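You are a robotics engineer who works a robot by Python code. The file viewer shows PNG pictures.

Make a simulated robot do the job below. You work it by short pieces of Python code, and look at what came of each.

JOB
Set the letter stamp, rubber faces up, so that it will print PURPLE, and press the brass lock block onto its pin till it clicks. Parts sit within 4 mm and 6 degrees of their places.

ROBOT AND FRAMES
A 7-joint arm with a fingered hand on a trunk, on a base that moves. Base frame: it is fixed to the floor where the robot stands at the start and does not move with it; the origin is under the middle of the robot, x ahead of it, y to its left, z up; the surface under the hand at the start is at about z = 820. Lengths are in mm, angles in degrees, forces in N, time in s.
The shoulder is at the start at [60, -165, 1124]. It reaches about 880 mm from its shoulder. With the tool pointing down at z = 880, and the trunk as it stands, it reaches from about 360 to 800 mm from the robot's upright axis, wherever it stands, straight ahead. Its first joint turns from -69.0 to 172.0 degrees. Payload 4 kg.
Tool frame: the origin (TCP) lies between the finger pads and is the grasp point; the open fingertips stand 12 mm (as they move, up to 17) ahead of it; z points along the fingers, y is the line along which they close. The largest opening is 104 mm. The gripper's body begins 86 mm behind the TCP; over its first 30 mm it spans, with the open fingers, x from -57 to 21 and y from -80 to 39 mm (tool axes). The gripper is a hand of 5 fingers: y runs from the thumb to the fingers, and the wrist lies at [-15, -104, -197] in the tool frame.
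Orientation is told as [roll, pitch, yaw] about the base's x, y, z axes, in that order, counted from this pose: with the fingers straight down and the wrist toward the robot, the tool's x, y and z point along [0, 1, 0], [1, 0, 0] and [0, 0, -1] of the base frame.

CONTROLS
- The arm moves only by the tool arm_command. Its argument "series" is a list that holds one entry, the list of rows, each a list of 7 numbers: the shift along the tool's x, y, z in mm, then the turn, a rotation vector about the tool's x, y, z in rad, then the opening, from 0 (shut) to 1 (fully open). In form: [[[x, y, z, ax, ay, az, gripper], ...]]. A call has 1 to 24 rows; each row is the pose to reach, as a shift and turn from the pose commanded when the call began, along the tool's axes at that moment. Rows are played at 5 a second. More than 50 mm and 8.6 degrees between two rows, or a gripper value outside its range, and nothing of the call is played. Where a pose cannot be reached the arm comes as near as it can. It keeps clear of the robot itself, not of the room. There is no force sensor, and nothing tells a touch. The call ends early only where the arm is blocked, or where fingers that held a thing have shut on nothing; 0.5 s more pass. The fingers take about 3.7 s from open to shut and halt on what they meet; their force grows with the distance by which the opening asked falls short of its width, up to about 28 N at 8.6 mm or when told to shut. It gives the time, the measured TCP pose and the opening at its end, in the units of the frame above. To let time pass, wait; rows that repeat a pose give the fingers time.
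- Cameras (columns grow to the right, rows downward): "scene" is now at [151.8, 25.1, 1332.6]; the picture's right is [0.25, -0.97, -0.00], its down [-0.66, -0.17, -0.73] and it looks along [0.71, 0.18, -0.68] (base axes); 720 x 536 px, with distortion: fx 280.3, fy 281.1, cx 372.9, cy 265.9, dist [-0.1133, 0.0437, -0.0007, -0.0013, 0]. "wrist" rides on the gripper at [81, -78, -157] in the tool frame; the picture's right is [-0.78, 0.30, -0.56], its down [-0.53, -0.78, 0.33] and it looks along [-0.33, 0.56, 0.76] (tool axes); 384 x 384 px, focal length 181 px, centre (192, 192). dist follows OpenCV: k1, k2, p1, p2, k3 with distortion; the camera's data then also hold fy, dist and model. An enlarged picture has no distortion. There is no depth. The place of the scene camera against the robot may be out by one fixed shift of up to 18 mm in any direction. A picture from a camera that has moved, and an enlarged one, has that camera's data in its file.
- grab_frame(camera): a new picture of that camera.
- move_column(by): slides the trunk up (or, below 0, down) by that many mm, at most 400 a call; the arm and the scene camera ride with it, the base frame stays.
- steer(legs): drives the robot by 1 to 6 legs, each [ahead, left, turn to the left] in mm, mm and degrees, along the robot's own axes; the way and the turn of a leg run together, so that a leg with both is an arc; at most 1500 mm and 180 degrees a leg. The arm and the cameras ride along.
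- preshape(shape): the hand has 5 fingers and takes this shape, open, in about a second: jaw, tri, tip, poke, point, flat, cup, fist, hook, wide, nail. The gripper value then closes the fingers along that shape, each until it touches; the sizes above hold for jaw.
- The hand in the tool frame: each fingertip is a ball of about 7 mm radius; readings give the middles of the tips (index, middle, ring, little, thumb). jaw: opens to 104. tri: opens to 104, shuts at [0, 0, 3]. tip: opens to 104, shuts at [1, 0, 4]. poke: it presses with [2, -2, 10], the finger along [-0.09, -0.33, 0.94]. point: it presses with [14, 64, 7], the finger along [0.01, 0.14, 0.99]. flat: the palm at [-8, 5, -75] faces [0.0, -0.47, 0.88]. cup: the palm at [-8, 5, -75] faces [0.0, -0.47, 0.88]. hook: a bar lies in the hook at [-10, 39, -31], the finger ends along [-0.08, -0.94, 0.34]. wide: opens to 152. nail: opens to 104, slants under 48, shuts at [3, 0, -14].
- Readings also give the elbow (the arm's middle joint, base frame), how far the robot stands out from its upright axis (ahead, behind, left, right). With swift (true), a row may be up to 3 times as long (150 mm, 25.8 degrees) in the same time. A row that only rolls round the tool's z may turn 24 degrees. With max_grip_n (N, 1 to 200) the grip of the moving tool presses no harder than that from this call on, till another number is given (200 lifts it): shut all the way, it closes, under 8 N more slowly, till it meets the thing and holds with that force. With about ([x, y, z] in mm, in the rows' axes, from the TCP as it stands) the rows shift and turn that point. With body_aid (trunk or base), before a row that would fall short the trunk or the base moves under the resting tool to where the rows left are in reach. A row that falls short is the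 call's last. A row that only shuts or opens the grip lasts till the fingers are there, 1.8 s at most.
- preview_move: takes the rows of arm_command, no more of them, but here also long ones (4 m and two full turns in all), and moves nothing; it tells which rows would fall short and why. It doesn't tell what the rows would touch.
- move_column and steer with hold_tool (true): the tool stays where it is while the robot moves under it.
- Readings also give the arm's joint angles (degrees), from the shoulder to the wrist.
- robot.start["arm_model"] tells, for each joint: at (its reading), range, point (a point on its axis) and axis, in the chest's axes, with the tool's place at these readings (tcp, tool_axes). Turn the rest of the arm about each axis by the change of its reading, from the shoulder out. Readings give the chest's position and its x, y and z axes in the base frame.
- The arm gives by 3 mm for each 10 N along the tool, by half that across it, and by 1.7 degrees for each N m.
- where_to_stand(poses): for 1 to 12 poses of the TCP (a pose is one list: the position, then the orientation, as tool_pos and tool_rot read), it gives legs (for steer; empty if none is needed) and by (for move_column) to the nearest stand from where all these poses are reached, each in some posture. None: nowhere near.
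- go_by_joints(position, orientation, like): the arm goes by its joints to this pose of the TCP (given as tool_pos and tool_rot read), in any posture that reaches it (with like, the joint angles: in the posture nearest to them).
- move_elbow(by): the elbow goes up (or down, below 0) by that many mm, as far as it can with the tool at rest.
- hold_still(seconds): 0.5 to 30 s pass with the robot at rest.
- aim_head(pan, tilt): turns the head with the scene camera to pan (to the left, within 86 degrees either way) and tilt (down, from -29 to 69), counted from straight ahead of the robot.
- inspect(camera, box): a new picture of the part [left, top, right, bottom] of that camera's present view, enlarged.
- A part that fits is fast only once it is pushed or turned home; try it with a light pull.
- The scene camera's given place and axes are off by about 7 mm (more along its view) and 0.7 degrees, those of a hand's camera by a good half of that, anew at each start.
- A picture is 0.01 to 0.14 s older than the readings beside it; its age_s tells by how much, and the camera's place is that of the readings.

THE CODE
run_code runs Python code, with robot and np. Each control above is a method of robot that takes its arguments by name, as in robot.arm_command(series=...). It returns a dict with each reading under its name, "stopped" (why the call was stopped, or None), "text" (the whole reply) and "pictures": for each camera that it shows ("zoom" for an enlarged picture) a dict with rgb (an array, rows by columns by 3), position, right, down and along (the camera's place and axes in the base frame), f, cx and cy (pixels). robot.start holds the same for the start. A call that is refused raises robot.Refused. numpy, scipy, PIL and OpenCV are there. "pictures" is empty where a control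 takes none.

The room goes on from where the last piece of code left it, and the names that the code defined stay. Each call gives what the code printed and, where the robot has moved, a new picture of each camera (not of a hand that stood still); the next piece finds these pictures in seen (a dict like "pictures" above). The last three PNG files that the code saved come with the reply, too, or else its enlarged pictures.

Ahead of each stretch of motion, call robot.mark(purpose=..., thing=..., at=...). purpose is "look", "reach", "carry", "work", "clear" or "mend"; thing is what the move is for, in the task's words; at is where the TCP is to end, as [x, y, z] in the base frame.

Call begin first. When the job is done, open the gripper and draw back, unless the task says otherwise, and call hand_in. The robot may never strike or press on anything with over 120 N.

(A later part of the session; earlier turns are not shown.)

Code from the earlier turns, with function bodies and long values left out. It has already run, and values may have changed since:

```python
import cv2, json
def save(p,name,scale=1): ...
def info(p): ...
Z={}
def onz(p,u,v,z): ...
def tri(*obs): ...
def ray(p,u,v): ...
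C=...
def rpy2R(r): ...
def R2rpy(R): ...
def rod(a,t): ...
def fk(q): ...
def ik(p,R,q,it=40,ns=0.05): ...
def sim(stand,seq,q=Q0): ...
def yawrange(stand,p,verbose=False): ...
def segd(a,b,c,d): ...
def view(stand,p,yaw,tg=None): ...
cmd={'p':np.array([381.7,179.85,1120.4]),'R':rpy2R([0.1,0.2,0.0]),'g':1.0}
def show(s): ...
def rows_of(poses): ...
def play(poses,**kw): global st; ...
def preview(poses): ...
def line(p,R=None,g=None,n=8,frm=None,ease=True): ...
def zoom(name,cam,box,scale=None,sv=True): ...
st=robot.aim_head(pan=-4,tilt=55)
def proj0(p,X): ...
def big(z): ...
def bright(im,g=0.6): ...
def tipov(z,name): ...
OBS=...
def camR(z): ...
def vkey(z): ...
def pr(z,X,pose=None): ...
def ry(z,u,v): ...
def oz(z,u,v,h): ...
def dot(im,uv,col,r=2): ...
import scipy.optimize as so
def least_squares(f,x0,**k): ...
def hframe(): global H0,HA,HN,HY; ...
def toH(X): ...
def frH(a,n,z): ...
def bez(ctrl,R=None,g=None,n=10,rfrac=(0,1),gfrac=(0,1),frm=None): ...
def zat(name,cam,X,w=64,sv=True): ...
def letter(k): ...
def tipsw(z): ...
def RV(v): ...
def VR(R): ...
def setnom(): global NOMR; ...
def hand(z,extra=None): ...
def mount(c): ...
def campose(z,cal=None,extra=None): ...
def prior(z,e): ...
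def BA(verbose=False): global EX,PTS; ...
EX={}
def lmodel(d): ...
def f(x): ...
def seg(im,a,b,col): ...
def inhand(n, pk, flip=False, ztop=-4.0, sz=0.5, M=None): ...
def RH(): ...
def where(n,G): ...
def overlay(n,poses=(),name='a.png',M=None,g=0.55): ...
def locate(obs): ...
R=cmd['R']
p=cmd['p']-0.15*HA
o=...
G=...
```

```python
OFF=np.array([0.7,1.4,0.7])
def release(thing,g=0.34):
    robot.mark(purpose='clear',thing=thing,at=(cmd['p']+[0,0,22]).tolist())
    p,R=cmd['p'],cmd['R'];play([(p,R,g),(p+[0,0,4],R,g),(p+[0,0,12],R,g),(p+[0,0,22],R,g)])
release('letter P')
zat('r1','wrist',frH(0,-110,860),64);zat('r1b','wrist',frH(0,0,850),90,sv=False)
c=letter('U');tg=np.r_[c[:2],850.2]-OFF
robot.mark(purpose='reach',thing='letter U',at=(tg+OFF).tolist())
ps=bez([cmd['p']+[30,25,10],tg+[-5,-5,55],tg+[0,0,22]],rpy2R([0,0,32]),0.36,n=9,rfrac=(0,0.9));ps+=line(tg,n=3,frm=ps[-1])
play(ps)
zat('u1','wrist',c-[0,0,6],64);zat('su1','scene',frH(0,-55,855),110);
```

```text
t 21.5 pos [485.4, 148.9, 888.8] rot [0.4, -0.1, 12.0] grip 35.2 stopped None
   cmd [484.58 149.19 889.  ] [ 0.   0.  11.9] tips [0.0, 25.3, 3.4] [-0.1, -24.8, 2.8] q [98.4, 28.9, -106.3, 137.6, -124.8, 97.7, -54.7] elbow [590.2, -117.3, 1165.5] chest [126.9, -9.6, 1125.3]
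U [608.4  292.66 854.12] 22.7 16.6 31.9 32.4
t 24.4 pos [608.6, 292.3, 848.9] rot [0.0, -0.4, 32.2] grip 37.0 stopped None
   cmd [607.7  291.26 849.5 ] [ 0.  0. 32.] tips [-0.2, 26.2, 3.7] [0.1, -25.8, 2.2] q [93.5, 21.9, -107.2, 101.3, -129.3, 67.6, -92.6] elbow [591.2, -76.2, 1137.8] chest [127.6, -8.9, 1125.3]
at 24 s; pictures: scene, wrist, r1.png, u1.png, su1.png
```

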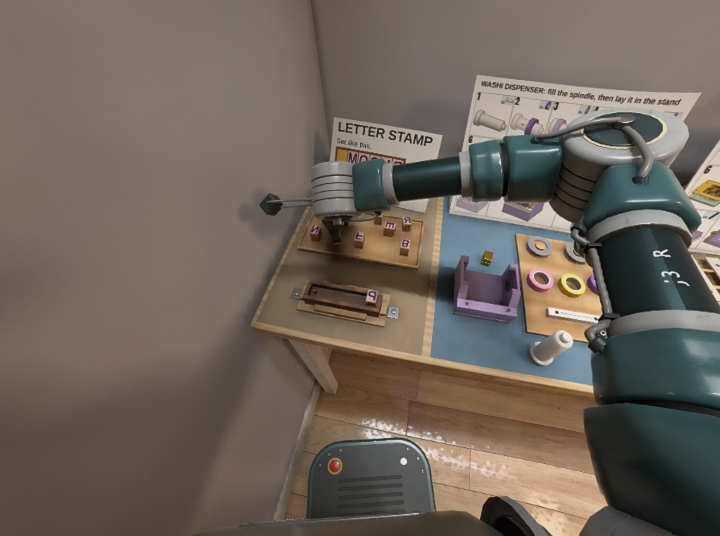

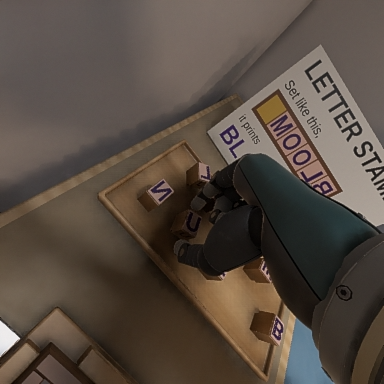

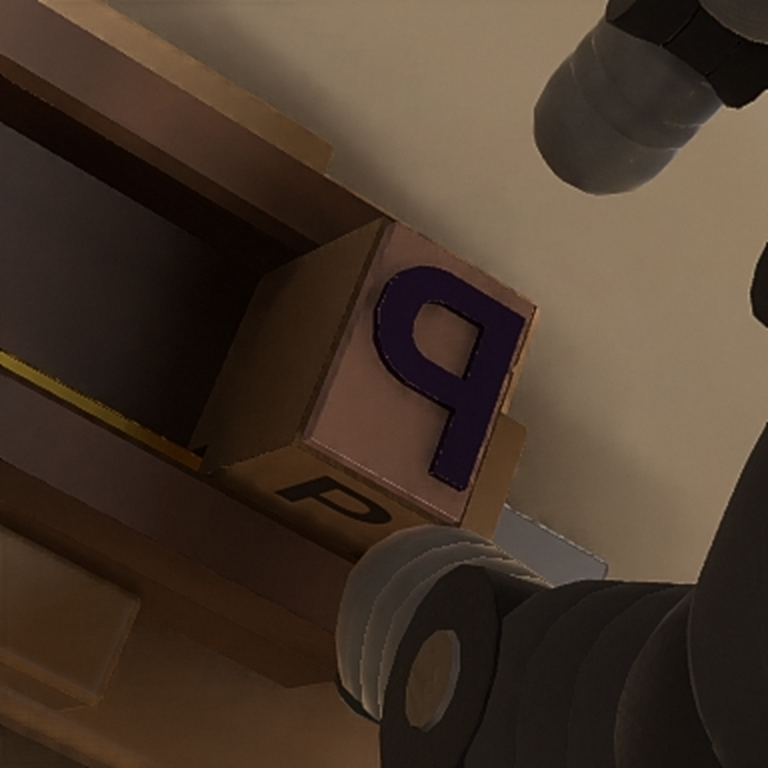

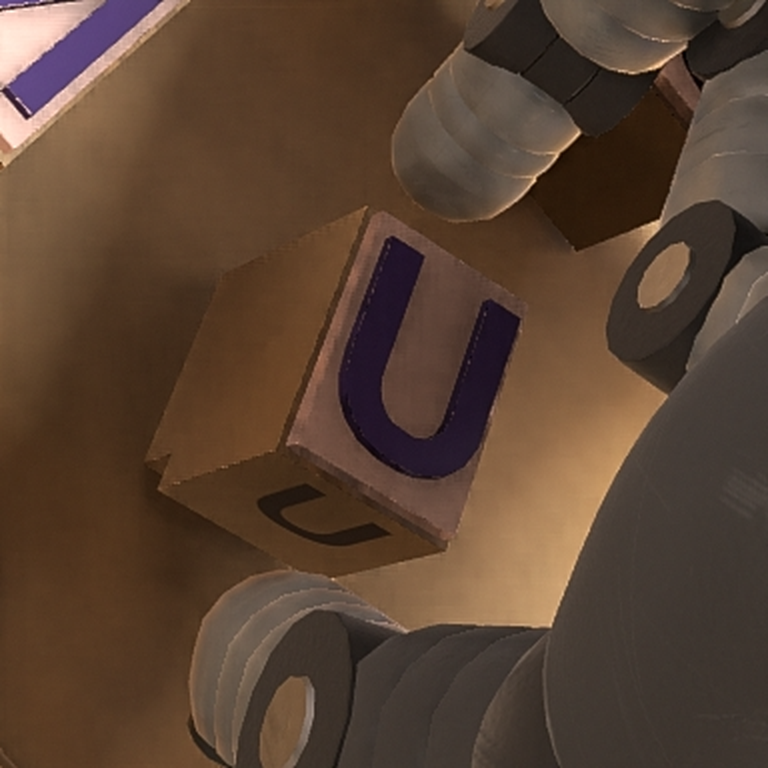

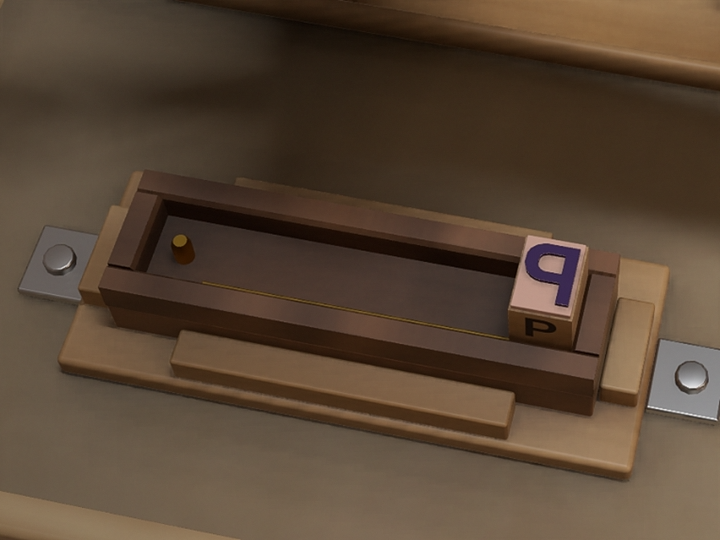

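```python
OBS.update(o)
def gray(z):
    if 'gr' not in z: z['gr']=np.log(cv2.GaussianBlur(big(z).astype(np.float32),(0,0),1.0)+8)
    return z['gr']
def match(n,ref,k,hw=22,sr=28):
    z,zr=Z[n],Z[ref];X=PTS[k];uv=pr(z,X)[0];H,W=gray(z).shape[:2]
    if not(hw+4<uv[0]<W-hw-4 and hw+4<uv[1]<H-hw-4): return None
    D=X+np.array([[0,0,0],[2,0,0],[0,2,0.]]);a=pr(z,D);b=pr(zr,D);A=(b[1:]-b[0]).T@np.linalg.inv((a[1:]-a[0]).T)
    T=cv2.warpAffine(gray(zr),np.c_[A,np.array(OBS[ref][k])-A@[hw,hw]],(2*hw+1,)*2,flags=cv2.INTER_LINEAR|cv2.WARP_INVERSE_MAP,borderMode=cv2.BORDER_REPLICATE)
    m=hw+sr;I=cv2.warpAffine(gray(z),np.c_[np.eye(2),uv-m],(2*m+1,)*2,flags=cv2.INTER_LINEAR|cv2.WARP_INVERSE_MAP,borderMode=cv2.BORDER_REPLICATE)
    S=cv2.matchTemplate(I,T,cv2.TM_CCOEFF_NORMED);j,i=np.unravel_index(S.argmax(),S.shape)
    if not(0<i<2*sr and 0<j<2*sr): return None
    sp=lambda a,b,c:0.5*(a-c)/(a-2*b+c)
    return uv+[i-sr+sp(*S[j,i-1:i+2]),j-sr+sp(*S[j-1:j+2,i])],S.max()
def auto(ns,refs,thr=0.85,skip=()):
    o={}
    for n in ns:
        d={}
        for ref in refs:
            for k in OBS[ref]:
                m=None if k in skip else match(n,ref,k)
                if m and m[1]>thr and (k not in d or m[1]>d[k][1]): d[k]=m
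        if d: o[n]={k:tuple(v[0]) for k,v in d.items()}
        print(n,{k:round(float(v[1]),2) for k,v in d.items()})
    locate(o);return o
OBS['su1']={'pin':(179,241),'FL':(144,171),'NL':(98,288),'FR':(620,255),'NR':(596,380),'ribL':(203,283),'bL':(57,257),'bR':(692,376)}
o=auto(['r1','r1b'],['p1','p1b','p2','p2b']);OBS.update(o)
OBS['su1'].update(qa=(527,236),qb=(585,245),qc=(572,315),qd=(511,304));OBS['r1'].update(qa=(395,222),qb=(534,309),qc=(460,518),qd=(310,435))
OBS['u1']={'Ua':(380,211),'Ub':(528,306),'Uc':(457,540),'Ud':(293,441)}
setnom();BA()
for k in 'abcd': print(toH(PTS['q'+k]))
for k in('FL','NL','FR','NR','fFL','fFR','ribL','ribR'): print(k,toH(PTS[k]))
p,R=hand(Z['u1']);print(p,R2rpy(R),'letter in tool',R.T@(letter('U')-p))
p,R=hand(Z['g2']);print(p,R2rpy(R),'letter in tool',R.T@(letter('P1')-p))
zat('su1b','scene',frH(0,-105,860),50);zat('su1c','scene',letter('U'),60);
```

```text
r1 {'cN': 0.99, 'cF': 0.98}
r1b {'pin': 0.99, 'FL': 0.98, 'NL': 0.99, 'iFL': 0.99, 'iNL': 0.99, 'fFL': 0.99, 'ribL': 0.98}
locate [-0.27  0.63  0.43 -0.13 -0.06  0.07] res 1.2
cost 89.26612212082354 {'wrist': array([ 0.94,  0.98,  1.7 , -0.35, -0.49, -0.43]), 'scene': array([ 1.68, -6.42, 10.82,  0.23, -0.17, -0.56])} sd [0.54 0.56 1.13 0.12 0.11 0.14 1.19 1.07 1.48 0.14 0.13 0.15]
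holder 12.493205634168561 [461.81 258.4  851.69] 853.8255600138694
[  11.07 -101.64  871.21]
[  10.64 -118.16  871.82]
[ -10.81 -118.7   870.56]
[ -11.12 -101.74  871.06]
FL [ 20.25  17.32 853.83]
NL [-20.35  17.41 853.85]
FR [  20.25 -127.18  853.83]
NR [ -20.35 -127.43  853.81]
fFL [ 12.46   9.34 842.97]
fFR [  11.98 -118.6   843.94]
ribL [ -9.72  -9.55 847.72]
ribR [  -9.81 -118.64  848.51]
U [608.04 292.74 854.06] 22.6 16.8 32.2 32.1
[608.78 292.37 849.8 ] [-0.12 -0.41 32.23] letter in tool [ 0.69 -0.4  -4.27]
P1 [618.28 201.18 854.04] 22.5 17.0 10.9 11.2
[618.87 202.37 850.83] [ 0.23  0.06 11.28] letter in tool [-1.04 -0.82 -3.21]
U [608.04 292.74 854.06] 22.6 16.8 32.2 32.1
at 24 s; pictures: su1b.png, su1c.png
```

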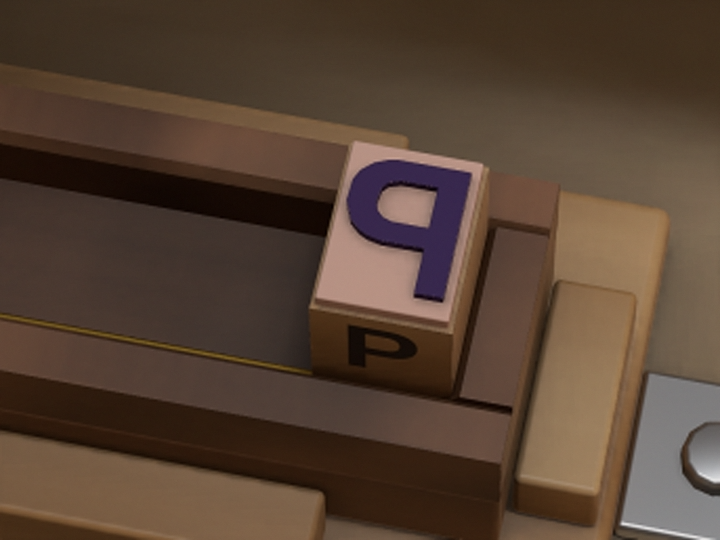

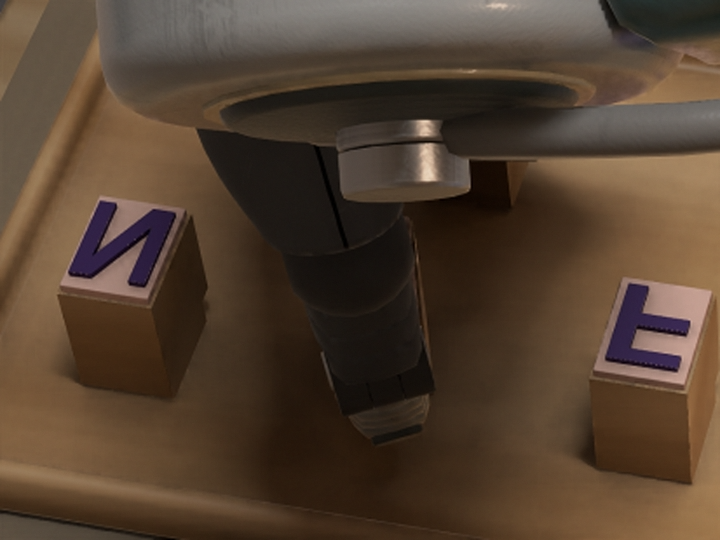

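```python
play([(cmd['p'],cmd['R'],0.0)],max_grip_n=10)
zat('u2','wrist',cmd['p']+[0,0,-12],64)
assert 18<st['grip_width']<25
tg=frH(-1.4,-89.8,882)
robot.mark(purpose='carry',thing='letter U',at=frH(0,-92,867.5).tolist())
play(bez([cmd['p']+[0,0,55],tg+[10,10,28],tg],rpy2R([0,0,12.1]),n=11,rfrac=(0.15,0.95)))
zat('u3','wrist',tg+[0,0,-12],64);zat('u3b','wrist',frH(0,0,850),90,sv=False)
o=auto(['u3','u3b'],['p1','p1b','p2','p2b'])
overlay('u3',[where('u3',G)])
```

```text
t 25.9 pos [608.4, 292.6, 849.0] rot [0.0, -0.4, 32.2] grip 21.8 stopped None
   cmd [607.7  291.26 849.5 ] [ 0.  0. 32.] tips [0.5, 15.7, 4.0] [-0.7, -17.9, 1.7] q [93.5, 21.9, -107.2, 101.3, -129.3, 67.6, -92.6] elbow [591.2, -76.2, 1137.8] chest [127.6, -8.8, 1125.3]
t 28.4 pos [480.6, 170.8, 882.0] rot [0.1, -0.2, 12.2] grip 21.4 stopped None
   cmd [479.87 170.42 882.  ] [ 0.   0.  12.1] tips [0.5, 15.7, 4.0] [-0.7, -17.9, 1.7] q [97.6, 24.6, -106.0, 134.2, -124.5, 98.0, -54.0] elbow [588.6, -95.2, 1156.5] chest [127.0, -10.1, 1122.6]
u3 {'cN': 0.96}
u3b {'pin': 0.98, 'FL': 0.97, 'NL': 0.97, 'iFL': 1.0, 'iNL': 0.97, 'fFL': 0.95, 'ribL': 0.98}
locate [ 0.45  0.65  0.31  0.06  0.03 -0.04] res 2.1
hand [481.05 171.45 882.31] [ 0.16 -0.19 12.16] -cmd [1.18 1.03 0.31] | foot(a,n,z) [  0.85 -88.97 858.26] rot [-0.71 -0.05  0.01]
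at 28 s; pictures: scene, wrist, u2.png, u3.png, a.png
```

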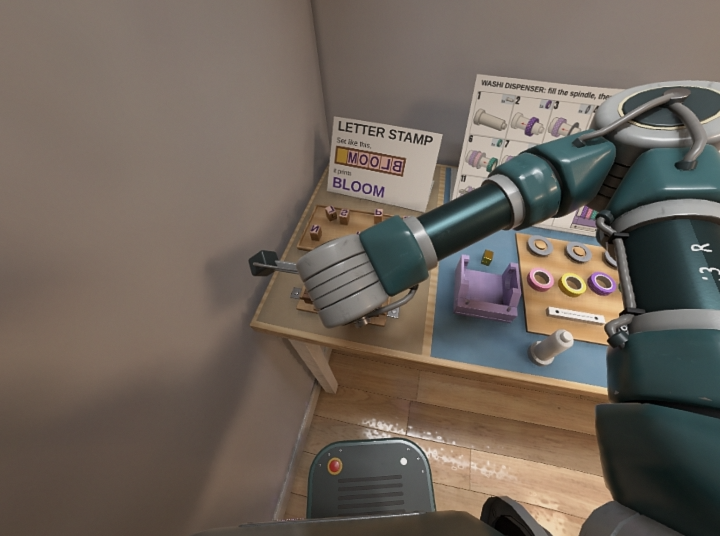

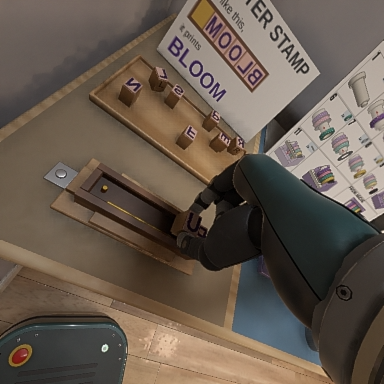

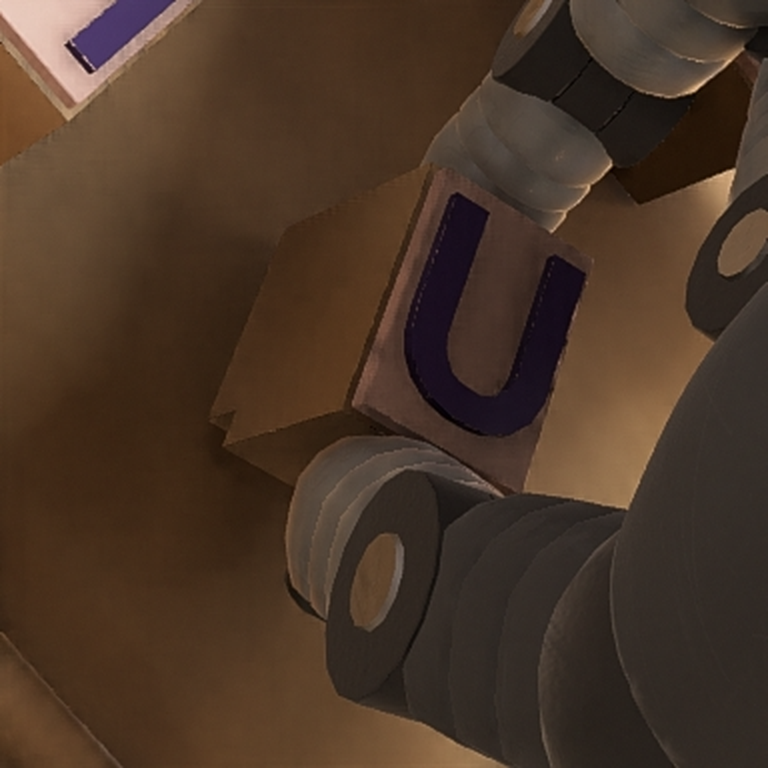

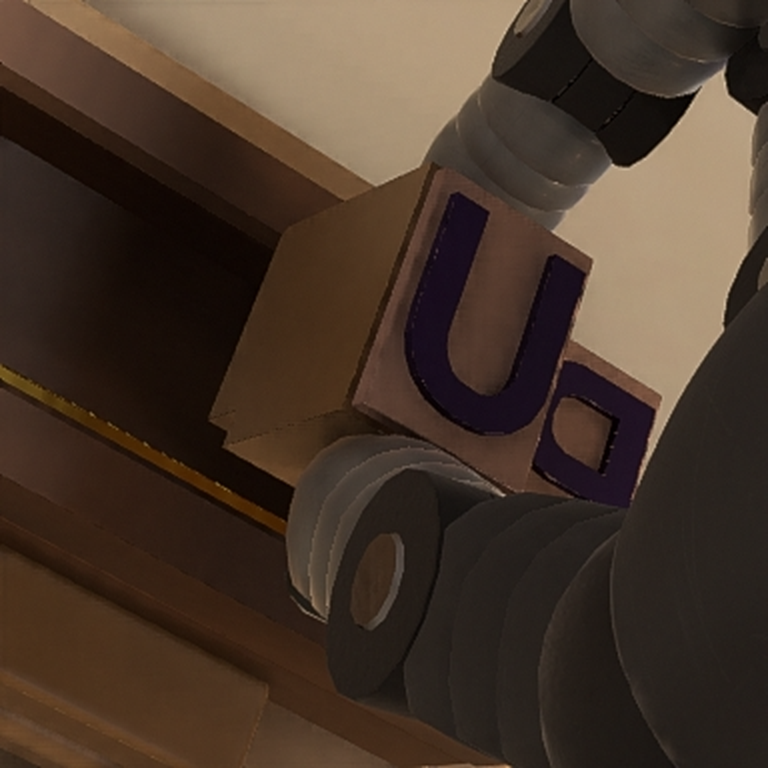

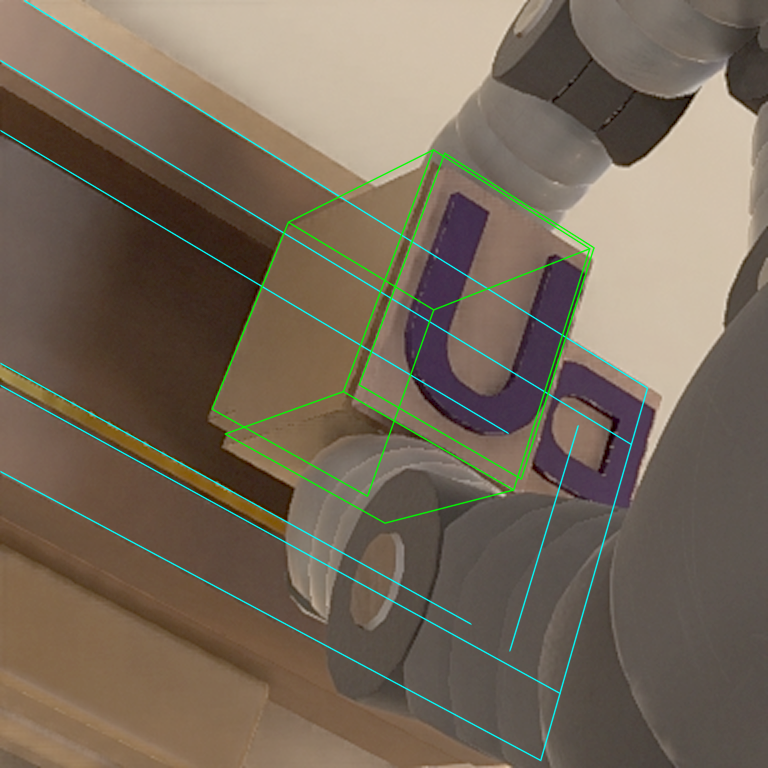

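```python
G=inhand('u3',{'wa':(431,163),'wd':(345,404),'fa':(284,231),'fd':(208,419),'od':(223,446),'id':(234,410),'a':(444,167),'b':(594,260),'d':(357,397)},ztop=-4.3)
oo,RR=where('u3',G);overlay('u3',[(oo,RR)])
print(toH(oz(Z['u3'],661,398,871.2)))
Gp=inhand('p3',{'wa':(432,151),'wd':(346,393),'fa':(288,223),'fd':(212,409),'od':(228,436),'id':(238,401),'a':(446,155),'b':(595,248),'d':(357,385)});where('p3',Gp);where('p2',Gp);
```

```text
in hand foot [ 0.03 -0.41 23.94] top [ 0.11 -0.28 -4.06] rot [-0.16  0.28  0.33] res 2.4
hand [481.05 171.45 882.31] [ 0.16 -0.19 12.16] -cmd [1.18 1.03 0.31] | foot(a,n,z) [ -0.36 -88.95 858.37] rot [-0.    0.09  0.01]
[  10.91 -118.08  871.2 ]
in hand foot [-0.1   0.7  24.02] top [ 0.34  0.78 -3.97] rot [-0.91  0.17  0.45] res 2.8
hand [485.8  150.42 867.9 ] [ 0.32 -0.02 11.99] -cmd [  5.93 -20.   -14.1 ] | foot(a,n,z) [   0.77 -110.58  843.88] rot [-0.59  0.16 -0.05]
hand [484.46 153.69 869.62] [ 0.35 -0.04 12.03] -cmd [  4.59 -16.73 -12.38] | foot(a,n,z) [   0.18 -107.09  845.59] rot [-0.56  0.14 -0.01]
at 28 s; pictures: a.png
```

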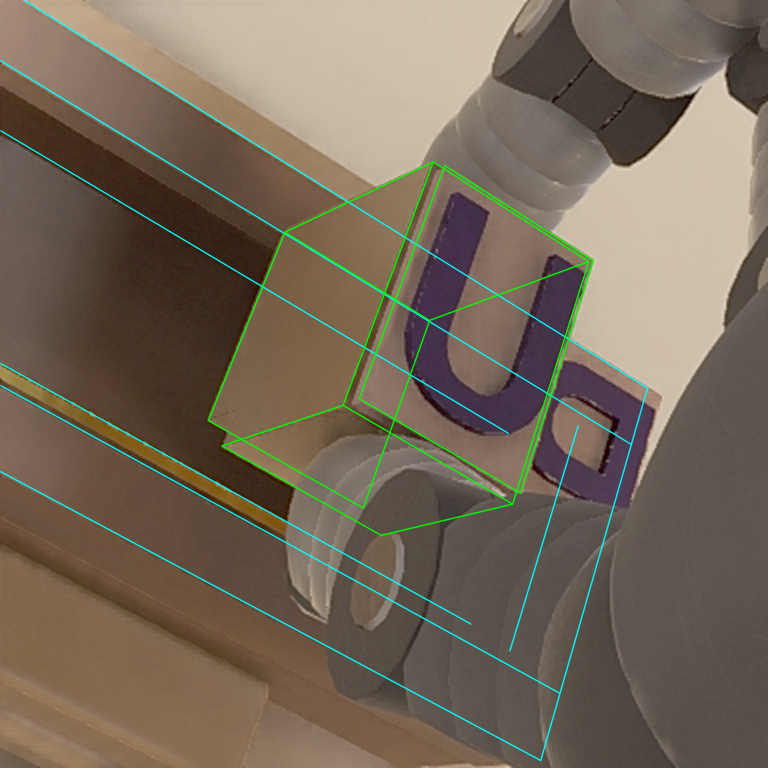

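```python
def insert(oo,RR,n_end,a_end=0.15,z_end=843.3,gap=2.3,fixrot=True):
    # move the held letter's foot from oo to its place, straightening it about the foot
    Rc=RH()@RR.T if fixrot else np.eye(3);R=Rc@cmd['R'];arm=Rc@(cmd['p']-oo);z0=oo[2]
    wp=[(n_end+gap,z0-2),(n_end+gap,853),(n_end+gap,850),(n_end+gap*0.9,847),(n_end+gap*0.45,845),(n_end,844.2),(n_end,z_end)]
    play([(frH(a_end,n,z)+arm,R,0) for n,z in wp])
insert(oo,RR,-92.6)
zat('u4','wrist',cmd['p']+[0,0,-12],64);zat('u4b','wrist',frH(0,0,850),90,sv=False)
o=auto(['u4','u4b'],['p1','p1b','p2','p2b'])
overlay('u4',[where('u4',G)])
```

```text
t 30.0 pos [481.6, 167.5, 867.7] rot [0.1, -0.2, 12.2] grip 21.4 stopped None
   cmd [481.12 166.95 866.93] [ 0.   -0.09 12.09] tips [0.5, 15.7, 4.0] [-0.7, -17.9, 1.7] q [96.1, 24.8, -108.0, 134.2, -127.2, 97.4, -53.3] elbow [590.7, -92.6, 1152.3] chest [127.1, -10.3, 1122.6]
u4 {'cN': 0.87}
u4b {'pin': 0.99, 'FL': 0.97, 'NL': 0.98, 'iFL': 0.99, 'iNL': 0.99, 'fFL': 0.97, 'ribL': 0.98}
locate [ 0.03  0.4  -0.08  0.02  0.01  0.03] res 1.8
hand [481.63 167.9  867.62] [ 0.12 -0.19 12.23] -cmd [0.5  0.95 0.69] | foot(a,n,z) [ -0.56 -92.55 843.68] rot [-0.04  0.08  0.07]
at 30 s; pictures: scene, wrist, u4.png, a.png
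```

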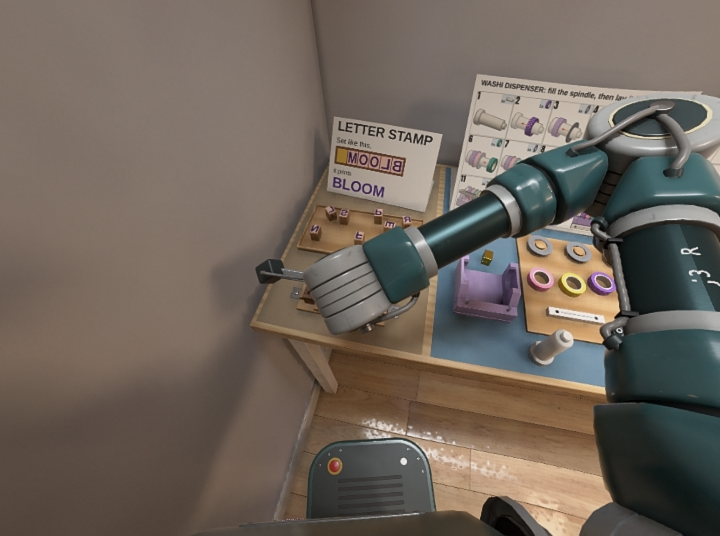

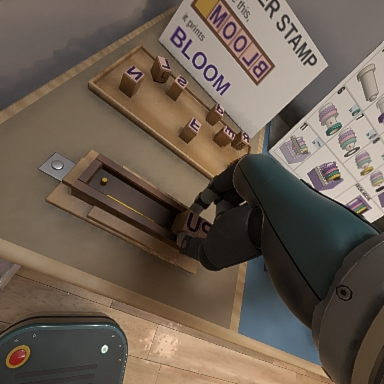

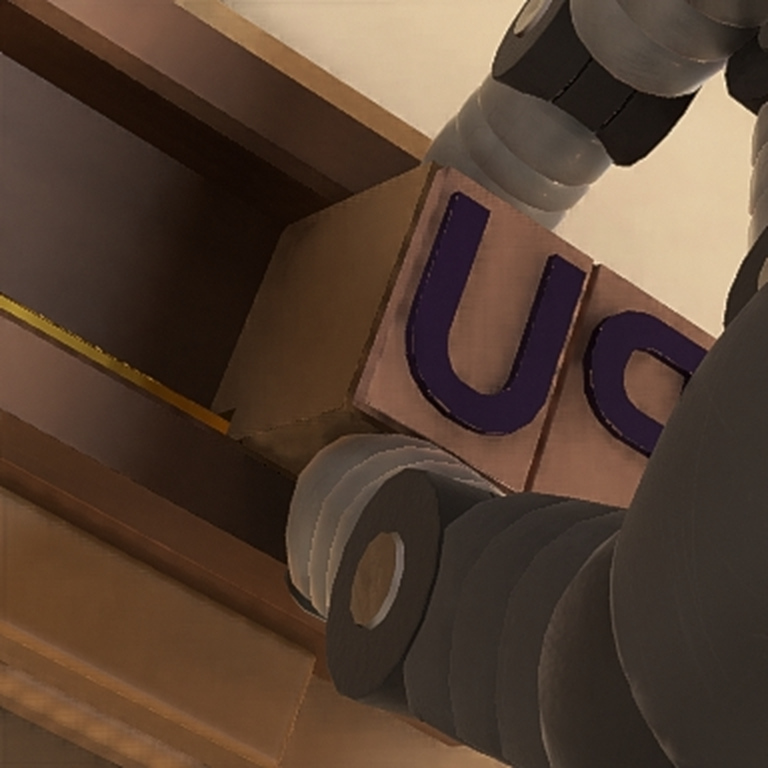

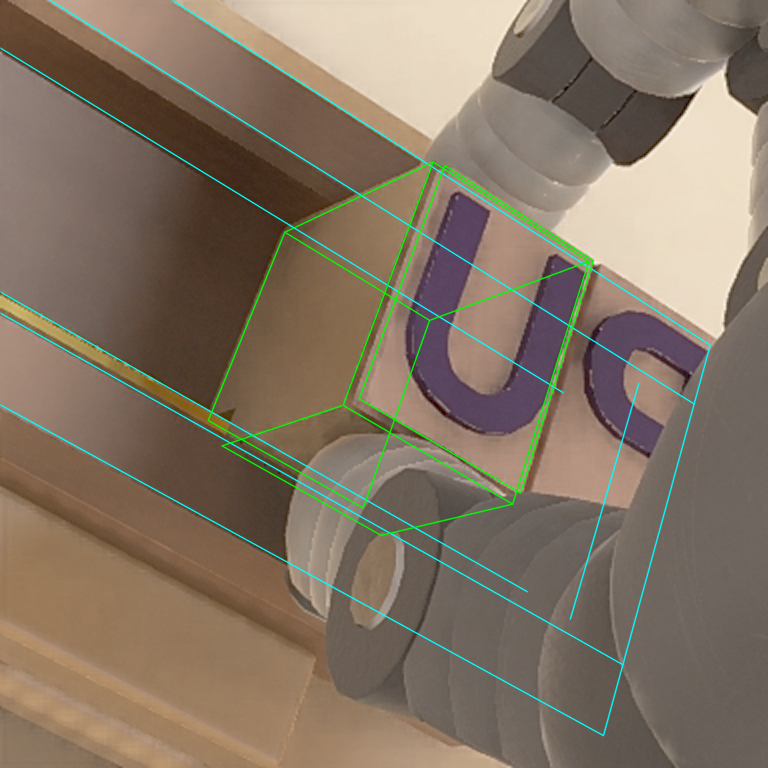

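```python
for s_,uv in zip('abcd',C['R'][1]): PTS['R'+s_]=oz(Z['s_r'],*uv,PTS['P1a'][2])
c=letter('R');tg=np.r_[c[:2],850.2]-[0.8,1.0,0.3]
release('letter U')
robot.mark(purpose='reach',thing='letter R',at=(tg+OFF).tolist())
ps=bez([cmd['p']+[40,0,15],tg+[-10,0,60],tg+[0,0,22]],rpy2R([0,0,23]),0.36,n=10,rfrac=(0,0.9));ps+=line(tg,n=3,frm=ps[-1])
play(ps)
zat('R1','wrist',c-[0,0,6],64);zat('sR1','scene',frH(0,-55,855),110);zat('sR1c','scene',c,60);
```

```text
R [702.74 161.22 854.06] 22.8 16.8 23.9 23.9
t 32.0 pos [482.1, 167.9, 889.5] rot [0.1, -0.2, 12.2] grip 36.0 stopped None
   cmd [481.12 166.95 888.93] [ 0.   -0.09 12.09] tips [-0.6, 24.4, 3.9] [-0.6, -24.9, 2.8] q [98.3, 25.3, -105.3, 134.9, -123.4, 98.2, -54.5] elbow [590.5, -99.4, 1163.6] chest [126.9, -10.4, 1122.6]
t 35.2 pos [703.5, 162.1, 849.6] rot [-0.1, -0.5, 22.9] grip 37.6 stopped None
   cmd [701.94 160.22 849.9 ] [ 0.  0. 23.] tips [-0.4, 25.3, 4.3] [0.0, -25.8, 2.9] q [95.6, 42.4, -110.1, 105.2, -129.4, 62.5, -98.2] elbow [585.8, -198.6, 1139.6] chest [128.5, -9.9, 1123.0]
at 35 s; pictures: scene, wrist, R1.png, sR1.png, sR1c.png
```

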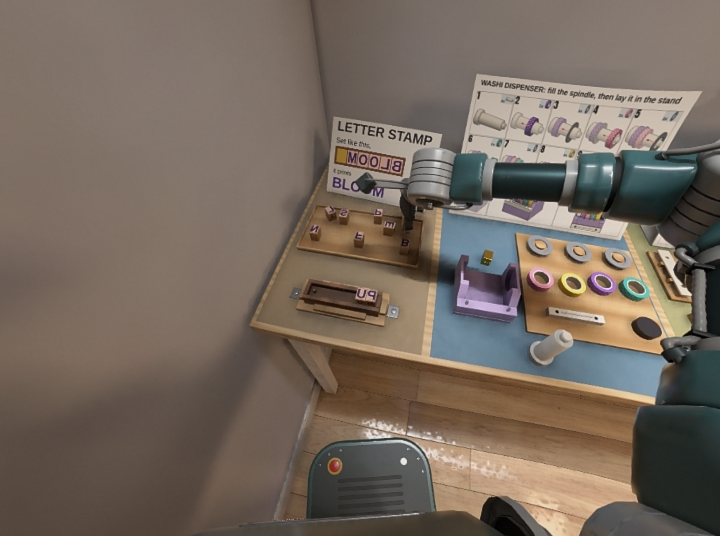

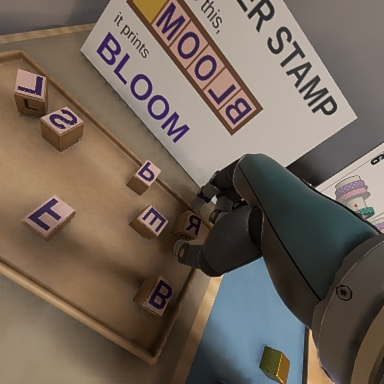

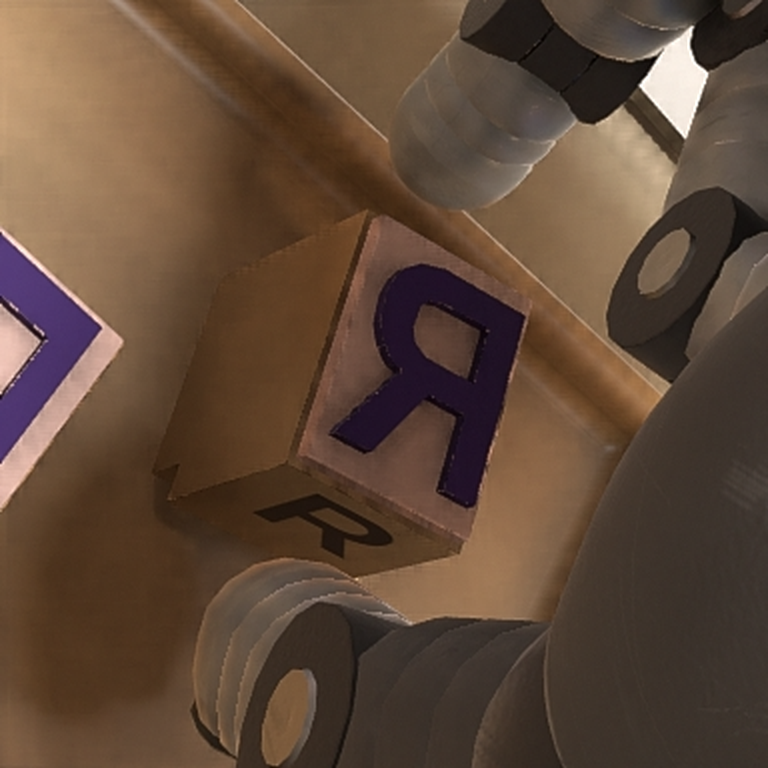

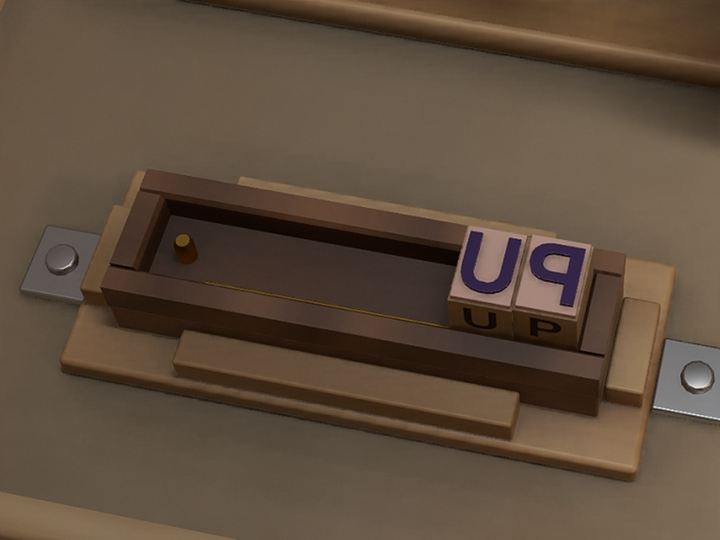

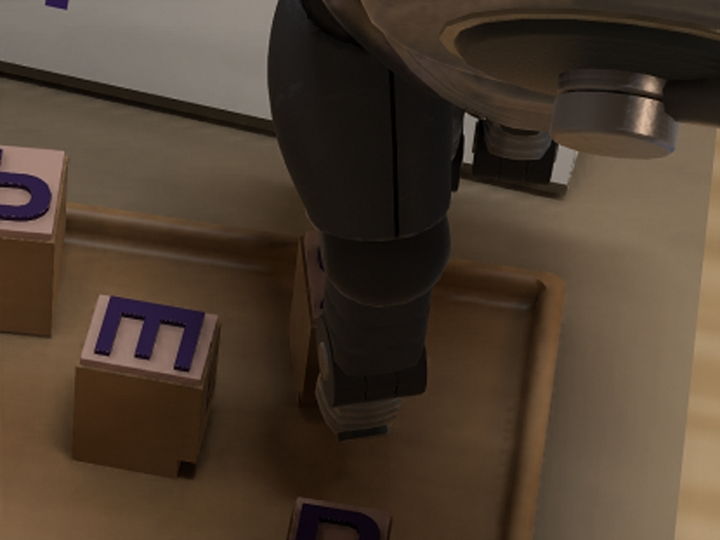

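```python
OBS['R1']={'Ra':(382,213),'Rb':(533,303),'Rc':(472,540),'Rd':(303,451)};OBS['s_r'].update({'R'+s_:uv for s_,uv in zip('abcd',C['R'][1])})
G=inhand('R1',{'a':(382,213),'b':(533,303),'c':(472,540),'d':(303,451),'wa':(368,210),'wd':(291,460),'wc':(461,554),'fa':(222,281),'fd':(152,470),'od':(168,499),'id':(178,463)},sz=2)
zat('R1e','wrist',[684,210,848],90);zat('R1br','wrist',[675,-35,840],64);zat('R1l','wrist',[660,315,848],100);zat('sR1br','scene',[675,-35,840],60,sv=False);
```

```text
in hand foot [-0.53 -1.42 23.66] top [-0.42 -1.21 -4.34] rot [-0.2   0.44  2.41] res 3.2
at 35 s; pictures: R1e.png, R1br.png, R1l.png
```

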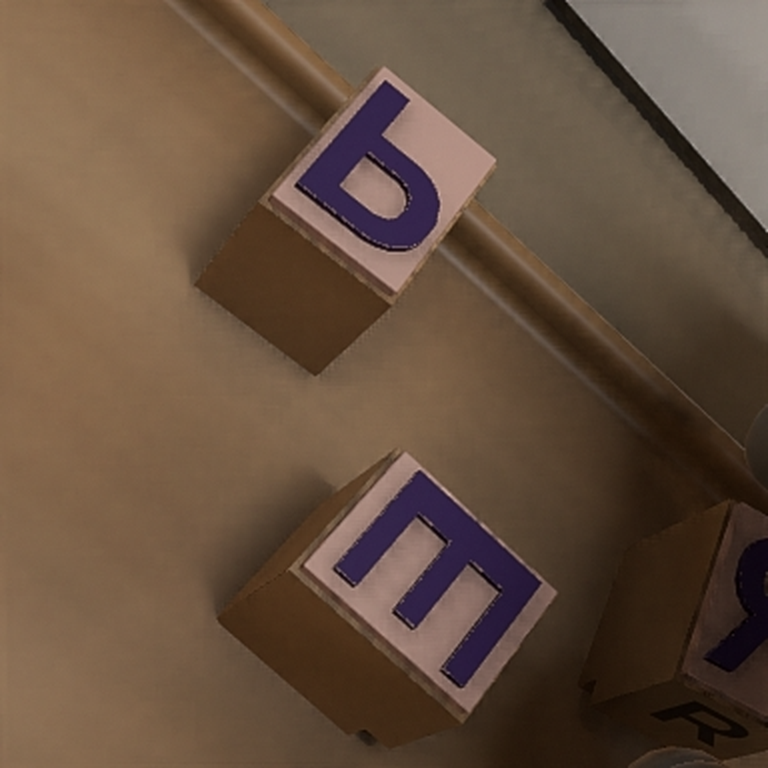

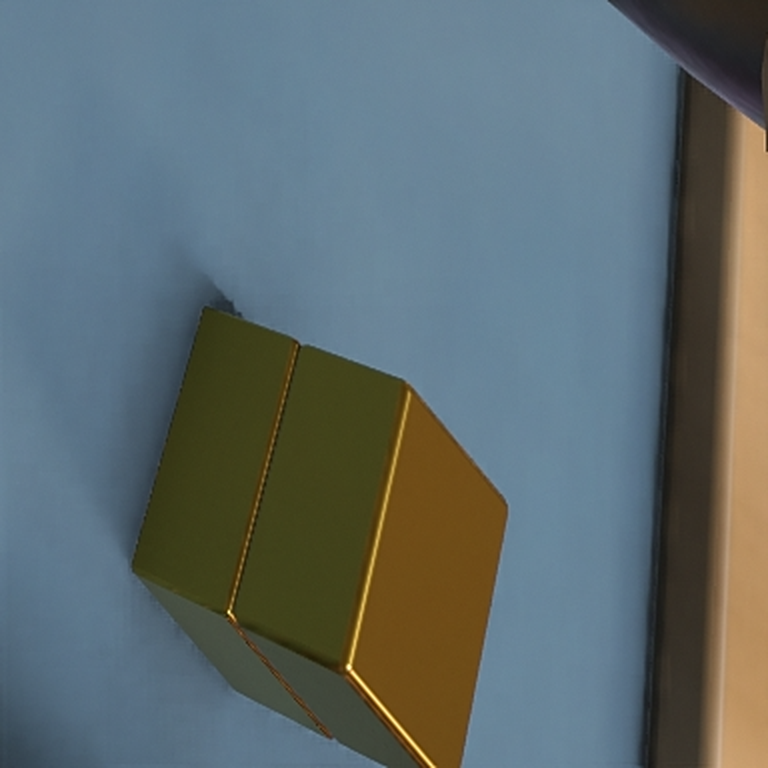

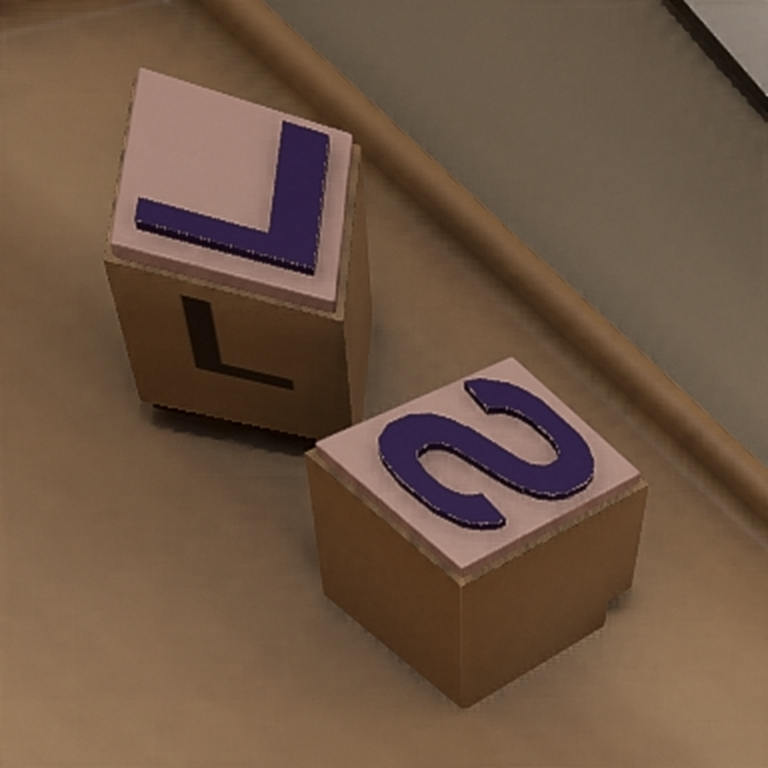

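```python
OBS['R1e']={'P2a':(384,67),'P2b':(496,159),'P2c':(395,290),'P2d':(273,194),'Ea':(403,451),'Eb':(558,592),'Ec':(469,713),'Ed':(304,565),'P2f1':(193,285),'P2f2':(316,377),'P2w1':(259,202),'P2w2':(391,306)}
OBS['R1l']={'La':(140,68),'Lb':(352,133),'Lc':(335,299),'Ld':(112,245),'Sa':(512,358),'Sb':(641,475),'Sc':(464,568),'Sd':(316,443)}
p=cmd['p']+cmd['R']@[-0.5,-1.0,0];R=RV([0,0,2.1])@cmd['R']
play([(p,R,0.32),(p,R,0.0)],max_grip_n=10)
assert 18<st['grip_width']<25
tg=frH(-0.6,-71.8,882)
robot.mark(purpose='carry',thing='letter R',at=frH(0,-74,867.5).tolist())
ps=bez([cmd['p']+[0,0,50],cmd['p']+[0,0,75],tg+[5,8,35],tg],rpy2R([0,0,12.1]),n=13,rfrac=(0.2,0.95))
print([x[0].round(0).tolist() for x in ps])
play(ps)
zat('R3','wrist',tg+[0,0,-12],64);zat('R3b','wrist',frH(0,0,850),90,sv=False)
o=auto(['R3','R3b'],['p1','p1b','p2','p2b'])
```

```text
t 36.9 pos [704.1, 160.9, 850.1] rot [0.1, -0.3, 25.4] grip 19.0 stopped None
   cmd [701.22 159.37 849.9 ] [ 0.   0.  25.1] tips [-0.3, 14.7, 3.7] [0.0, -18.5, 3.2] q [95.7, 43.2, -110.2, 105.5, -128.9, 60.8, -100.7] elbow [586.8, -203.0, 1144.9] chest [128.5, -10.0, 1123.0]
[[701.0, 159.0, 859.0], [700.0, 160.0, 870.0], [697.0, 160.0, 881.0], [688.0, 162.0, 892.0], [672.0, 164.0, 901.0], [647.0, 168.0, 907.0], [616.0, 173.0, 910.0], [580.0, 178.0, 910.0], [544.0, 183.0, 907.0], [514.0, 187.0, 902.0], [492.0, 189.0, 895.0], [480.0, 189.0, 888.0], [477.0, 188.0, 882.0]]
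t 40.0 pos [479.1, 189.9, 882.3] rot [0.2, -0.1, 12.3] grip 18.2 stopped None
   cmd [476.76 188.17 882.  ] [ 0.   0.  12.1] tips [-0.3, 14.7, 3.7] [0.0, -18.5, 3.2] q [98.5, 21.4, -106.0, 131.4, -122.9, 97.1, -53.4] elbow [586.7, -75.0, 1162.9] chest [127.7, -10.8, 1120.5]
R3 {}
R3b {'pin': 0.95, 'FL': 0.97, 'iFL': 0.99, 'fFL': 0.9, 'ribL': 0.98}
locate [-1.22 -0.46 -0.07  0.01  0.03 -0.03] res 3.4
at 40 s; pictures: scene, wrist, R3.png
```

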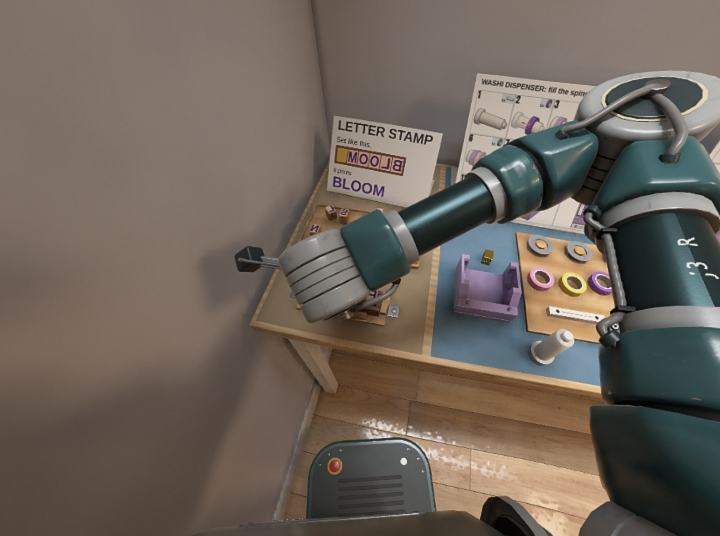

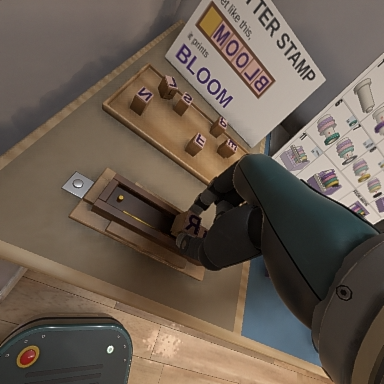

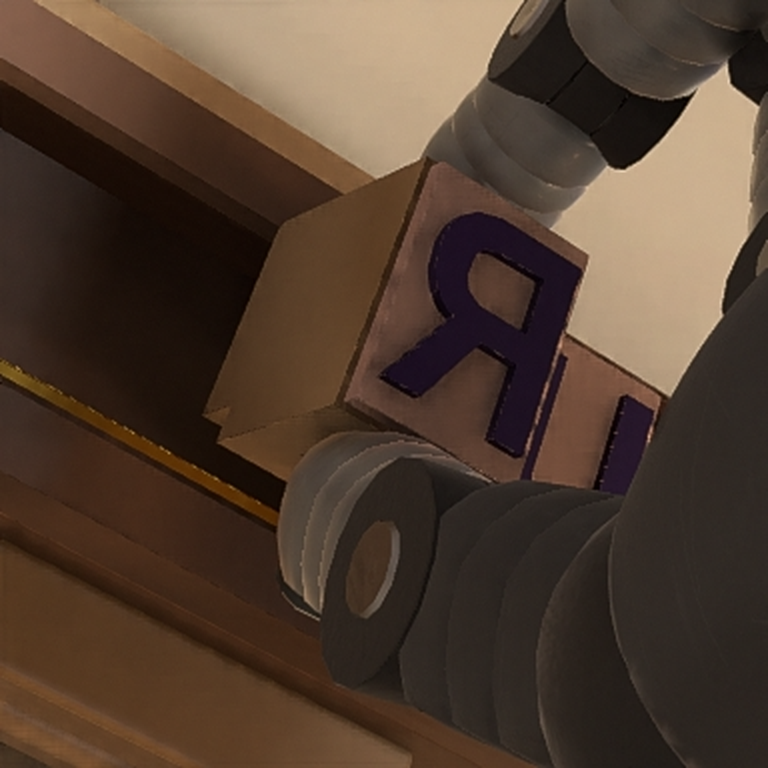

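```python
o=auto(['R3','R3b'],['p1','p1b','p2','p2b','w2a','w1a'])
G=inhand('R3',{'wa':(425,157),'wd':(338,402),'fa':(280,227),'fd':(202,415),'od':(218,441),'id':(229,406),'a':(439,161),'b':(589,256),'d':(349,394)},ztop=-4.1)
oo,RR=where('R3',G);overlay('R3',[(oo,RR)]);overlay('R3b',name='b.png')
print(toH(oz(Z['R3'],663,394,871.2)))
```

```text
R3 {}
R3b {'pin': 0.95, 'FL': 0.97, 'iFL': 0.99, 'fFL': 0.9, 'ribL': 0.98, 'bL': 0.95}
locate [-0.68 -0.48 -1.09 -0.1  -0.07 -0.11] res 9.9
in hand foot [ 0.14 -1.25 23.98] top [ 0.38 -1.2  -4.01] rot [-0.49  0.12  0.25] res 2.6
hand [478.42 189.42 881.21] [ 0.08 -0.15 12.19] -cmd [ 1.66  1.25 -0.79] | foot(a,n,z) [  0.11 -70.76 857.22] rot [-0.41 -0.03 -0.05]
[ 11.05 -99.75 871.2 ]
at 40 s; pictures: a.png, b.png
```

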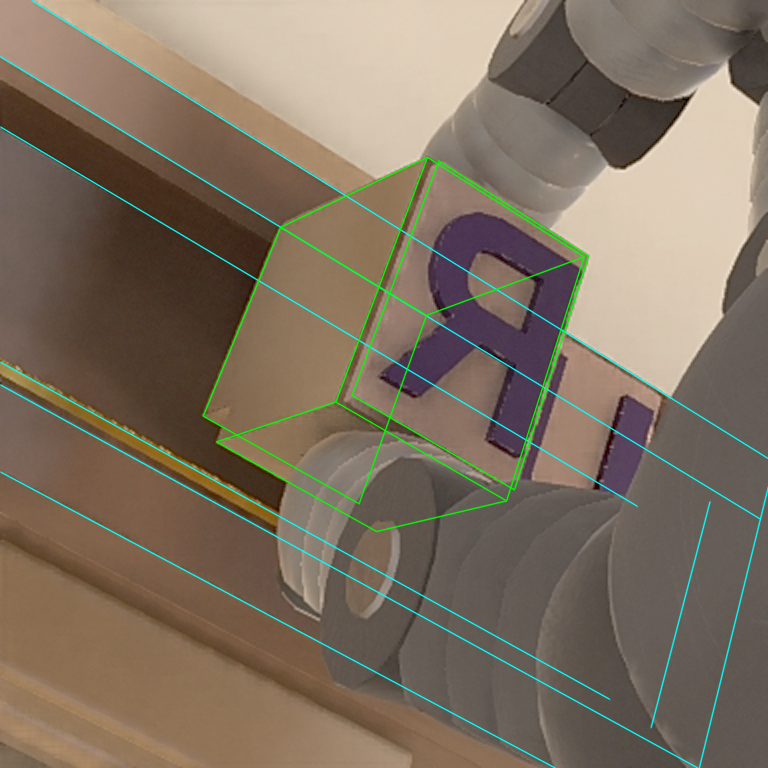

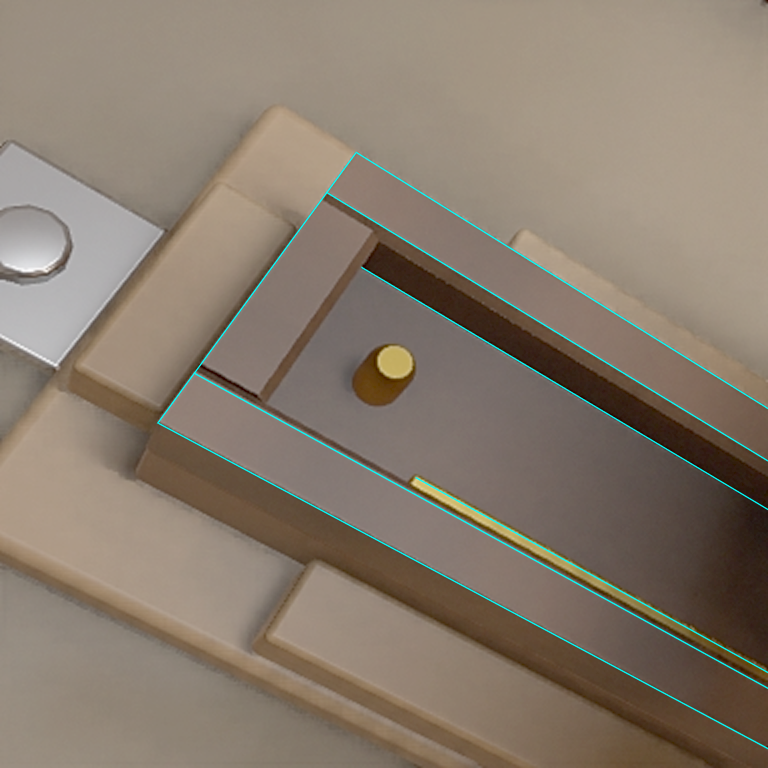

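```python
o['R3b'].pop('bL');o['R3b'].pop('fFL');o['R3b'].update(NL=(158,422),iNL=(195,372));locate(o)
oo,RR=where('R3',G);print(toH(oz(Z['R3'],663,394,871.2)))
assert abs(toH(oo)[0])<1.5
insert(oo,RR,-74.6)
zat('R4','wrist',cmd['p']+[0,0,-12],64,sv=False);zat('R4b','wrist',frH(0,0,850),90,sv=False)
OBS.update(o)
o=auto(['R4','R4b'],['R3b','p2b'])
overlay('R4',[where('R4',G)])
```

```text
locate [-1.04 -0.58 -0.23 -0.02  0.03 -0.05] res 2.1
hand [478.06 189.32 882.07] [ 0.19 -0.06 12.25] -cmd [1.31 1.16 0.07] | foot(a,n,z) [ -0.3  -70.73 858.08] rot [-0.3   0.06  0.01]
[  11.11 -100.25  871.2 ]
t 41.5 pos [479.5, 185.3, 867.6] rot [0.3, 0.0, 12.3] grip 17.7 stopped None
   cmd [478.04 184.36 867.21] [ 0.3  -0.05 12.09] tips [-0.3, 14.7, 3.7] [0.1, -18.5, 2.9] q [97.1, 21.8, -107.9, 131.6, -125.4, 96.4, -52.8] elbow [590.7, -78.6, 1156.3] chest [127.7, -10.9, 1120.6]
R4 {}
R4b {'pin': 0.99, 'FL': 0.98, 'iFL': 0.99, 'ribL': 0.98, 'NL': 0.95, 'iNL': 0.96, 'fFL': 0.91}
locate [-0.55  0.41  0.08  0.04  0.04  0.06] res 4.0
hand [478.95 185.71 867.68] [ 0.35  0.03 12.36] -cmd [0.91 1.36 0.46] | foot(a,n,z) [ -0.25 -74.38 843.7 ] rot [-0.14  0.15  0.12]
at 42 s; pictures: scene, wrist, a.png
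```

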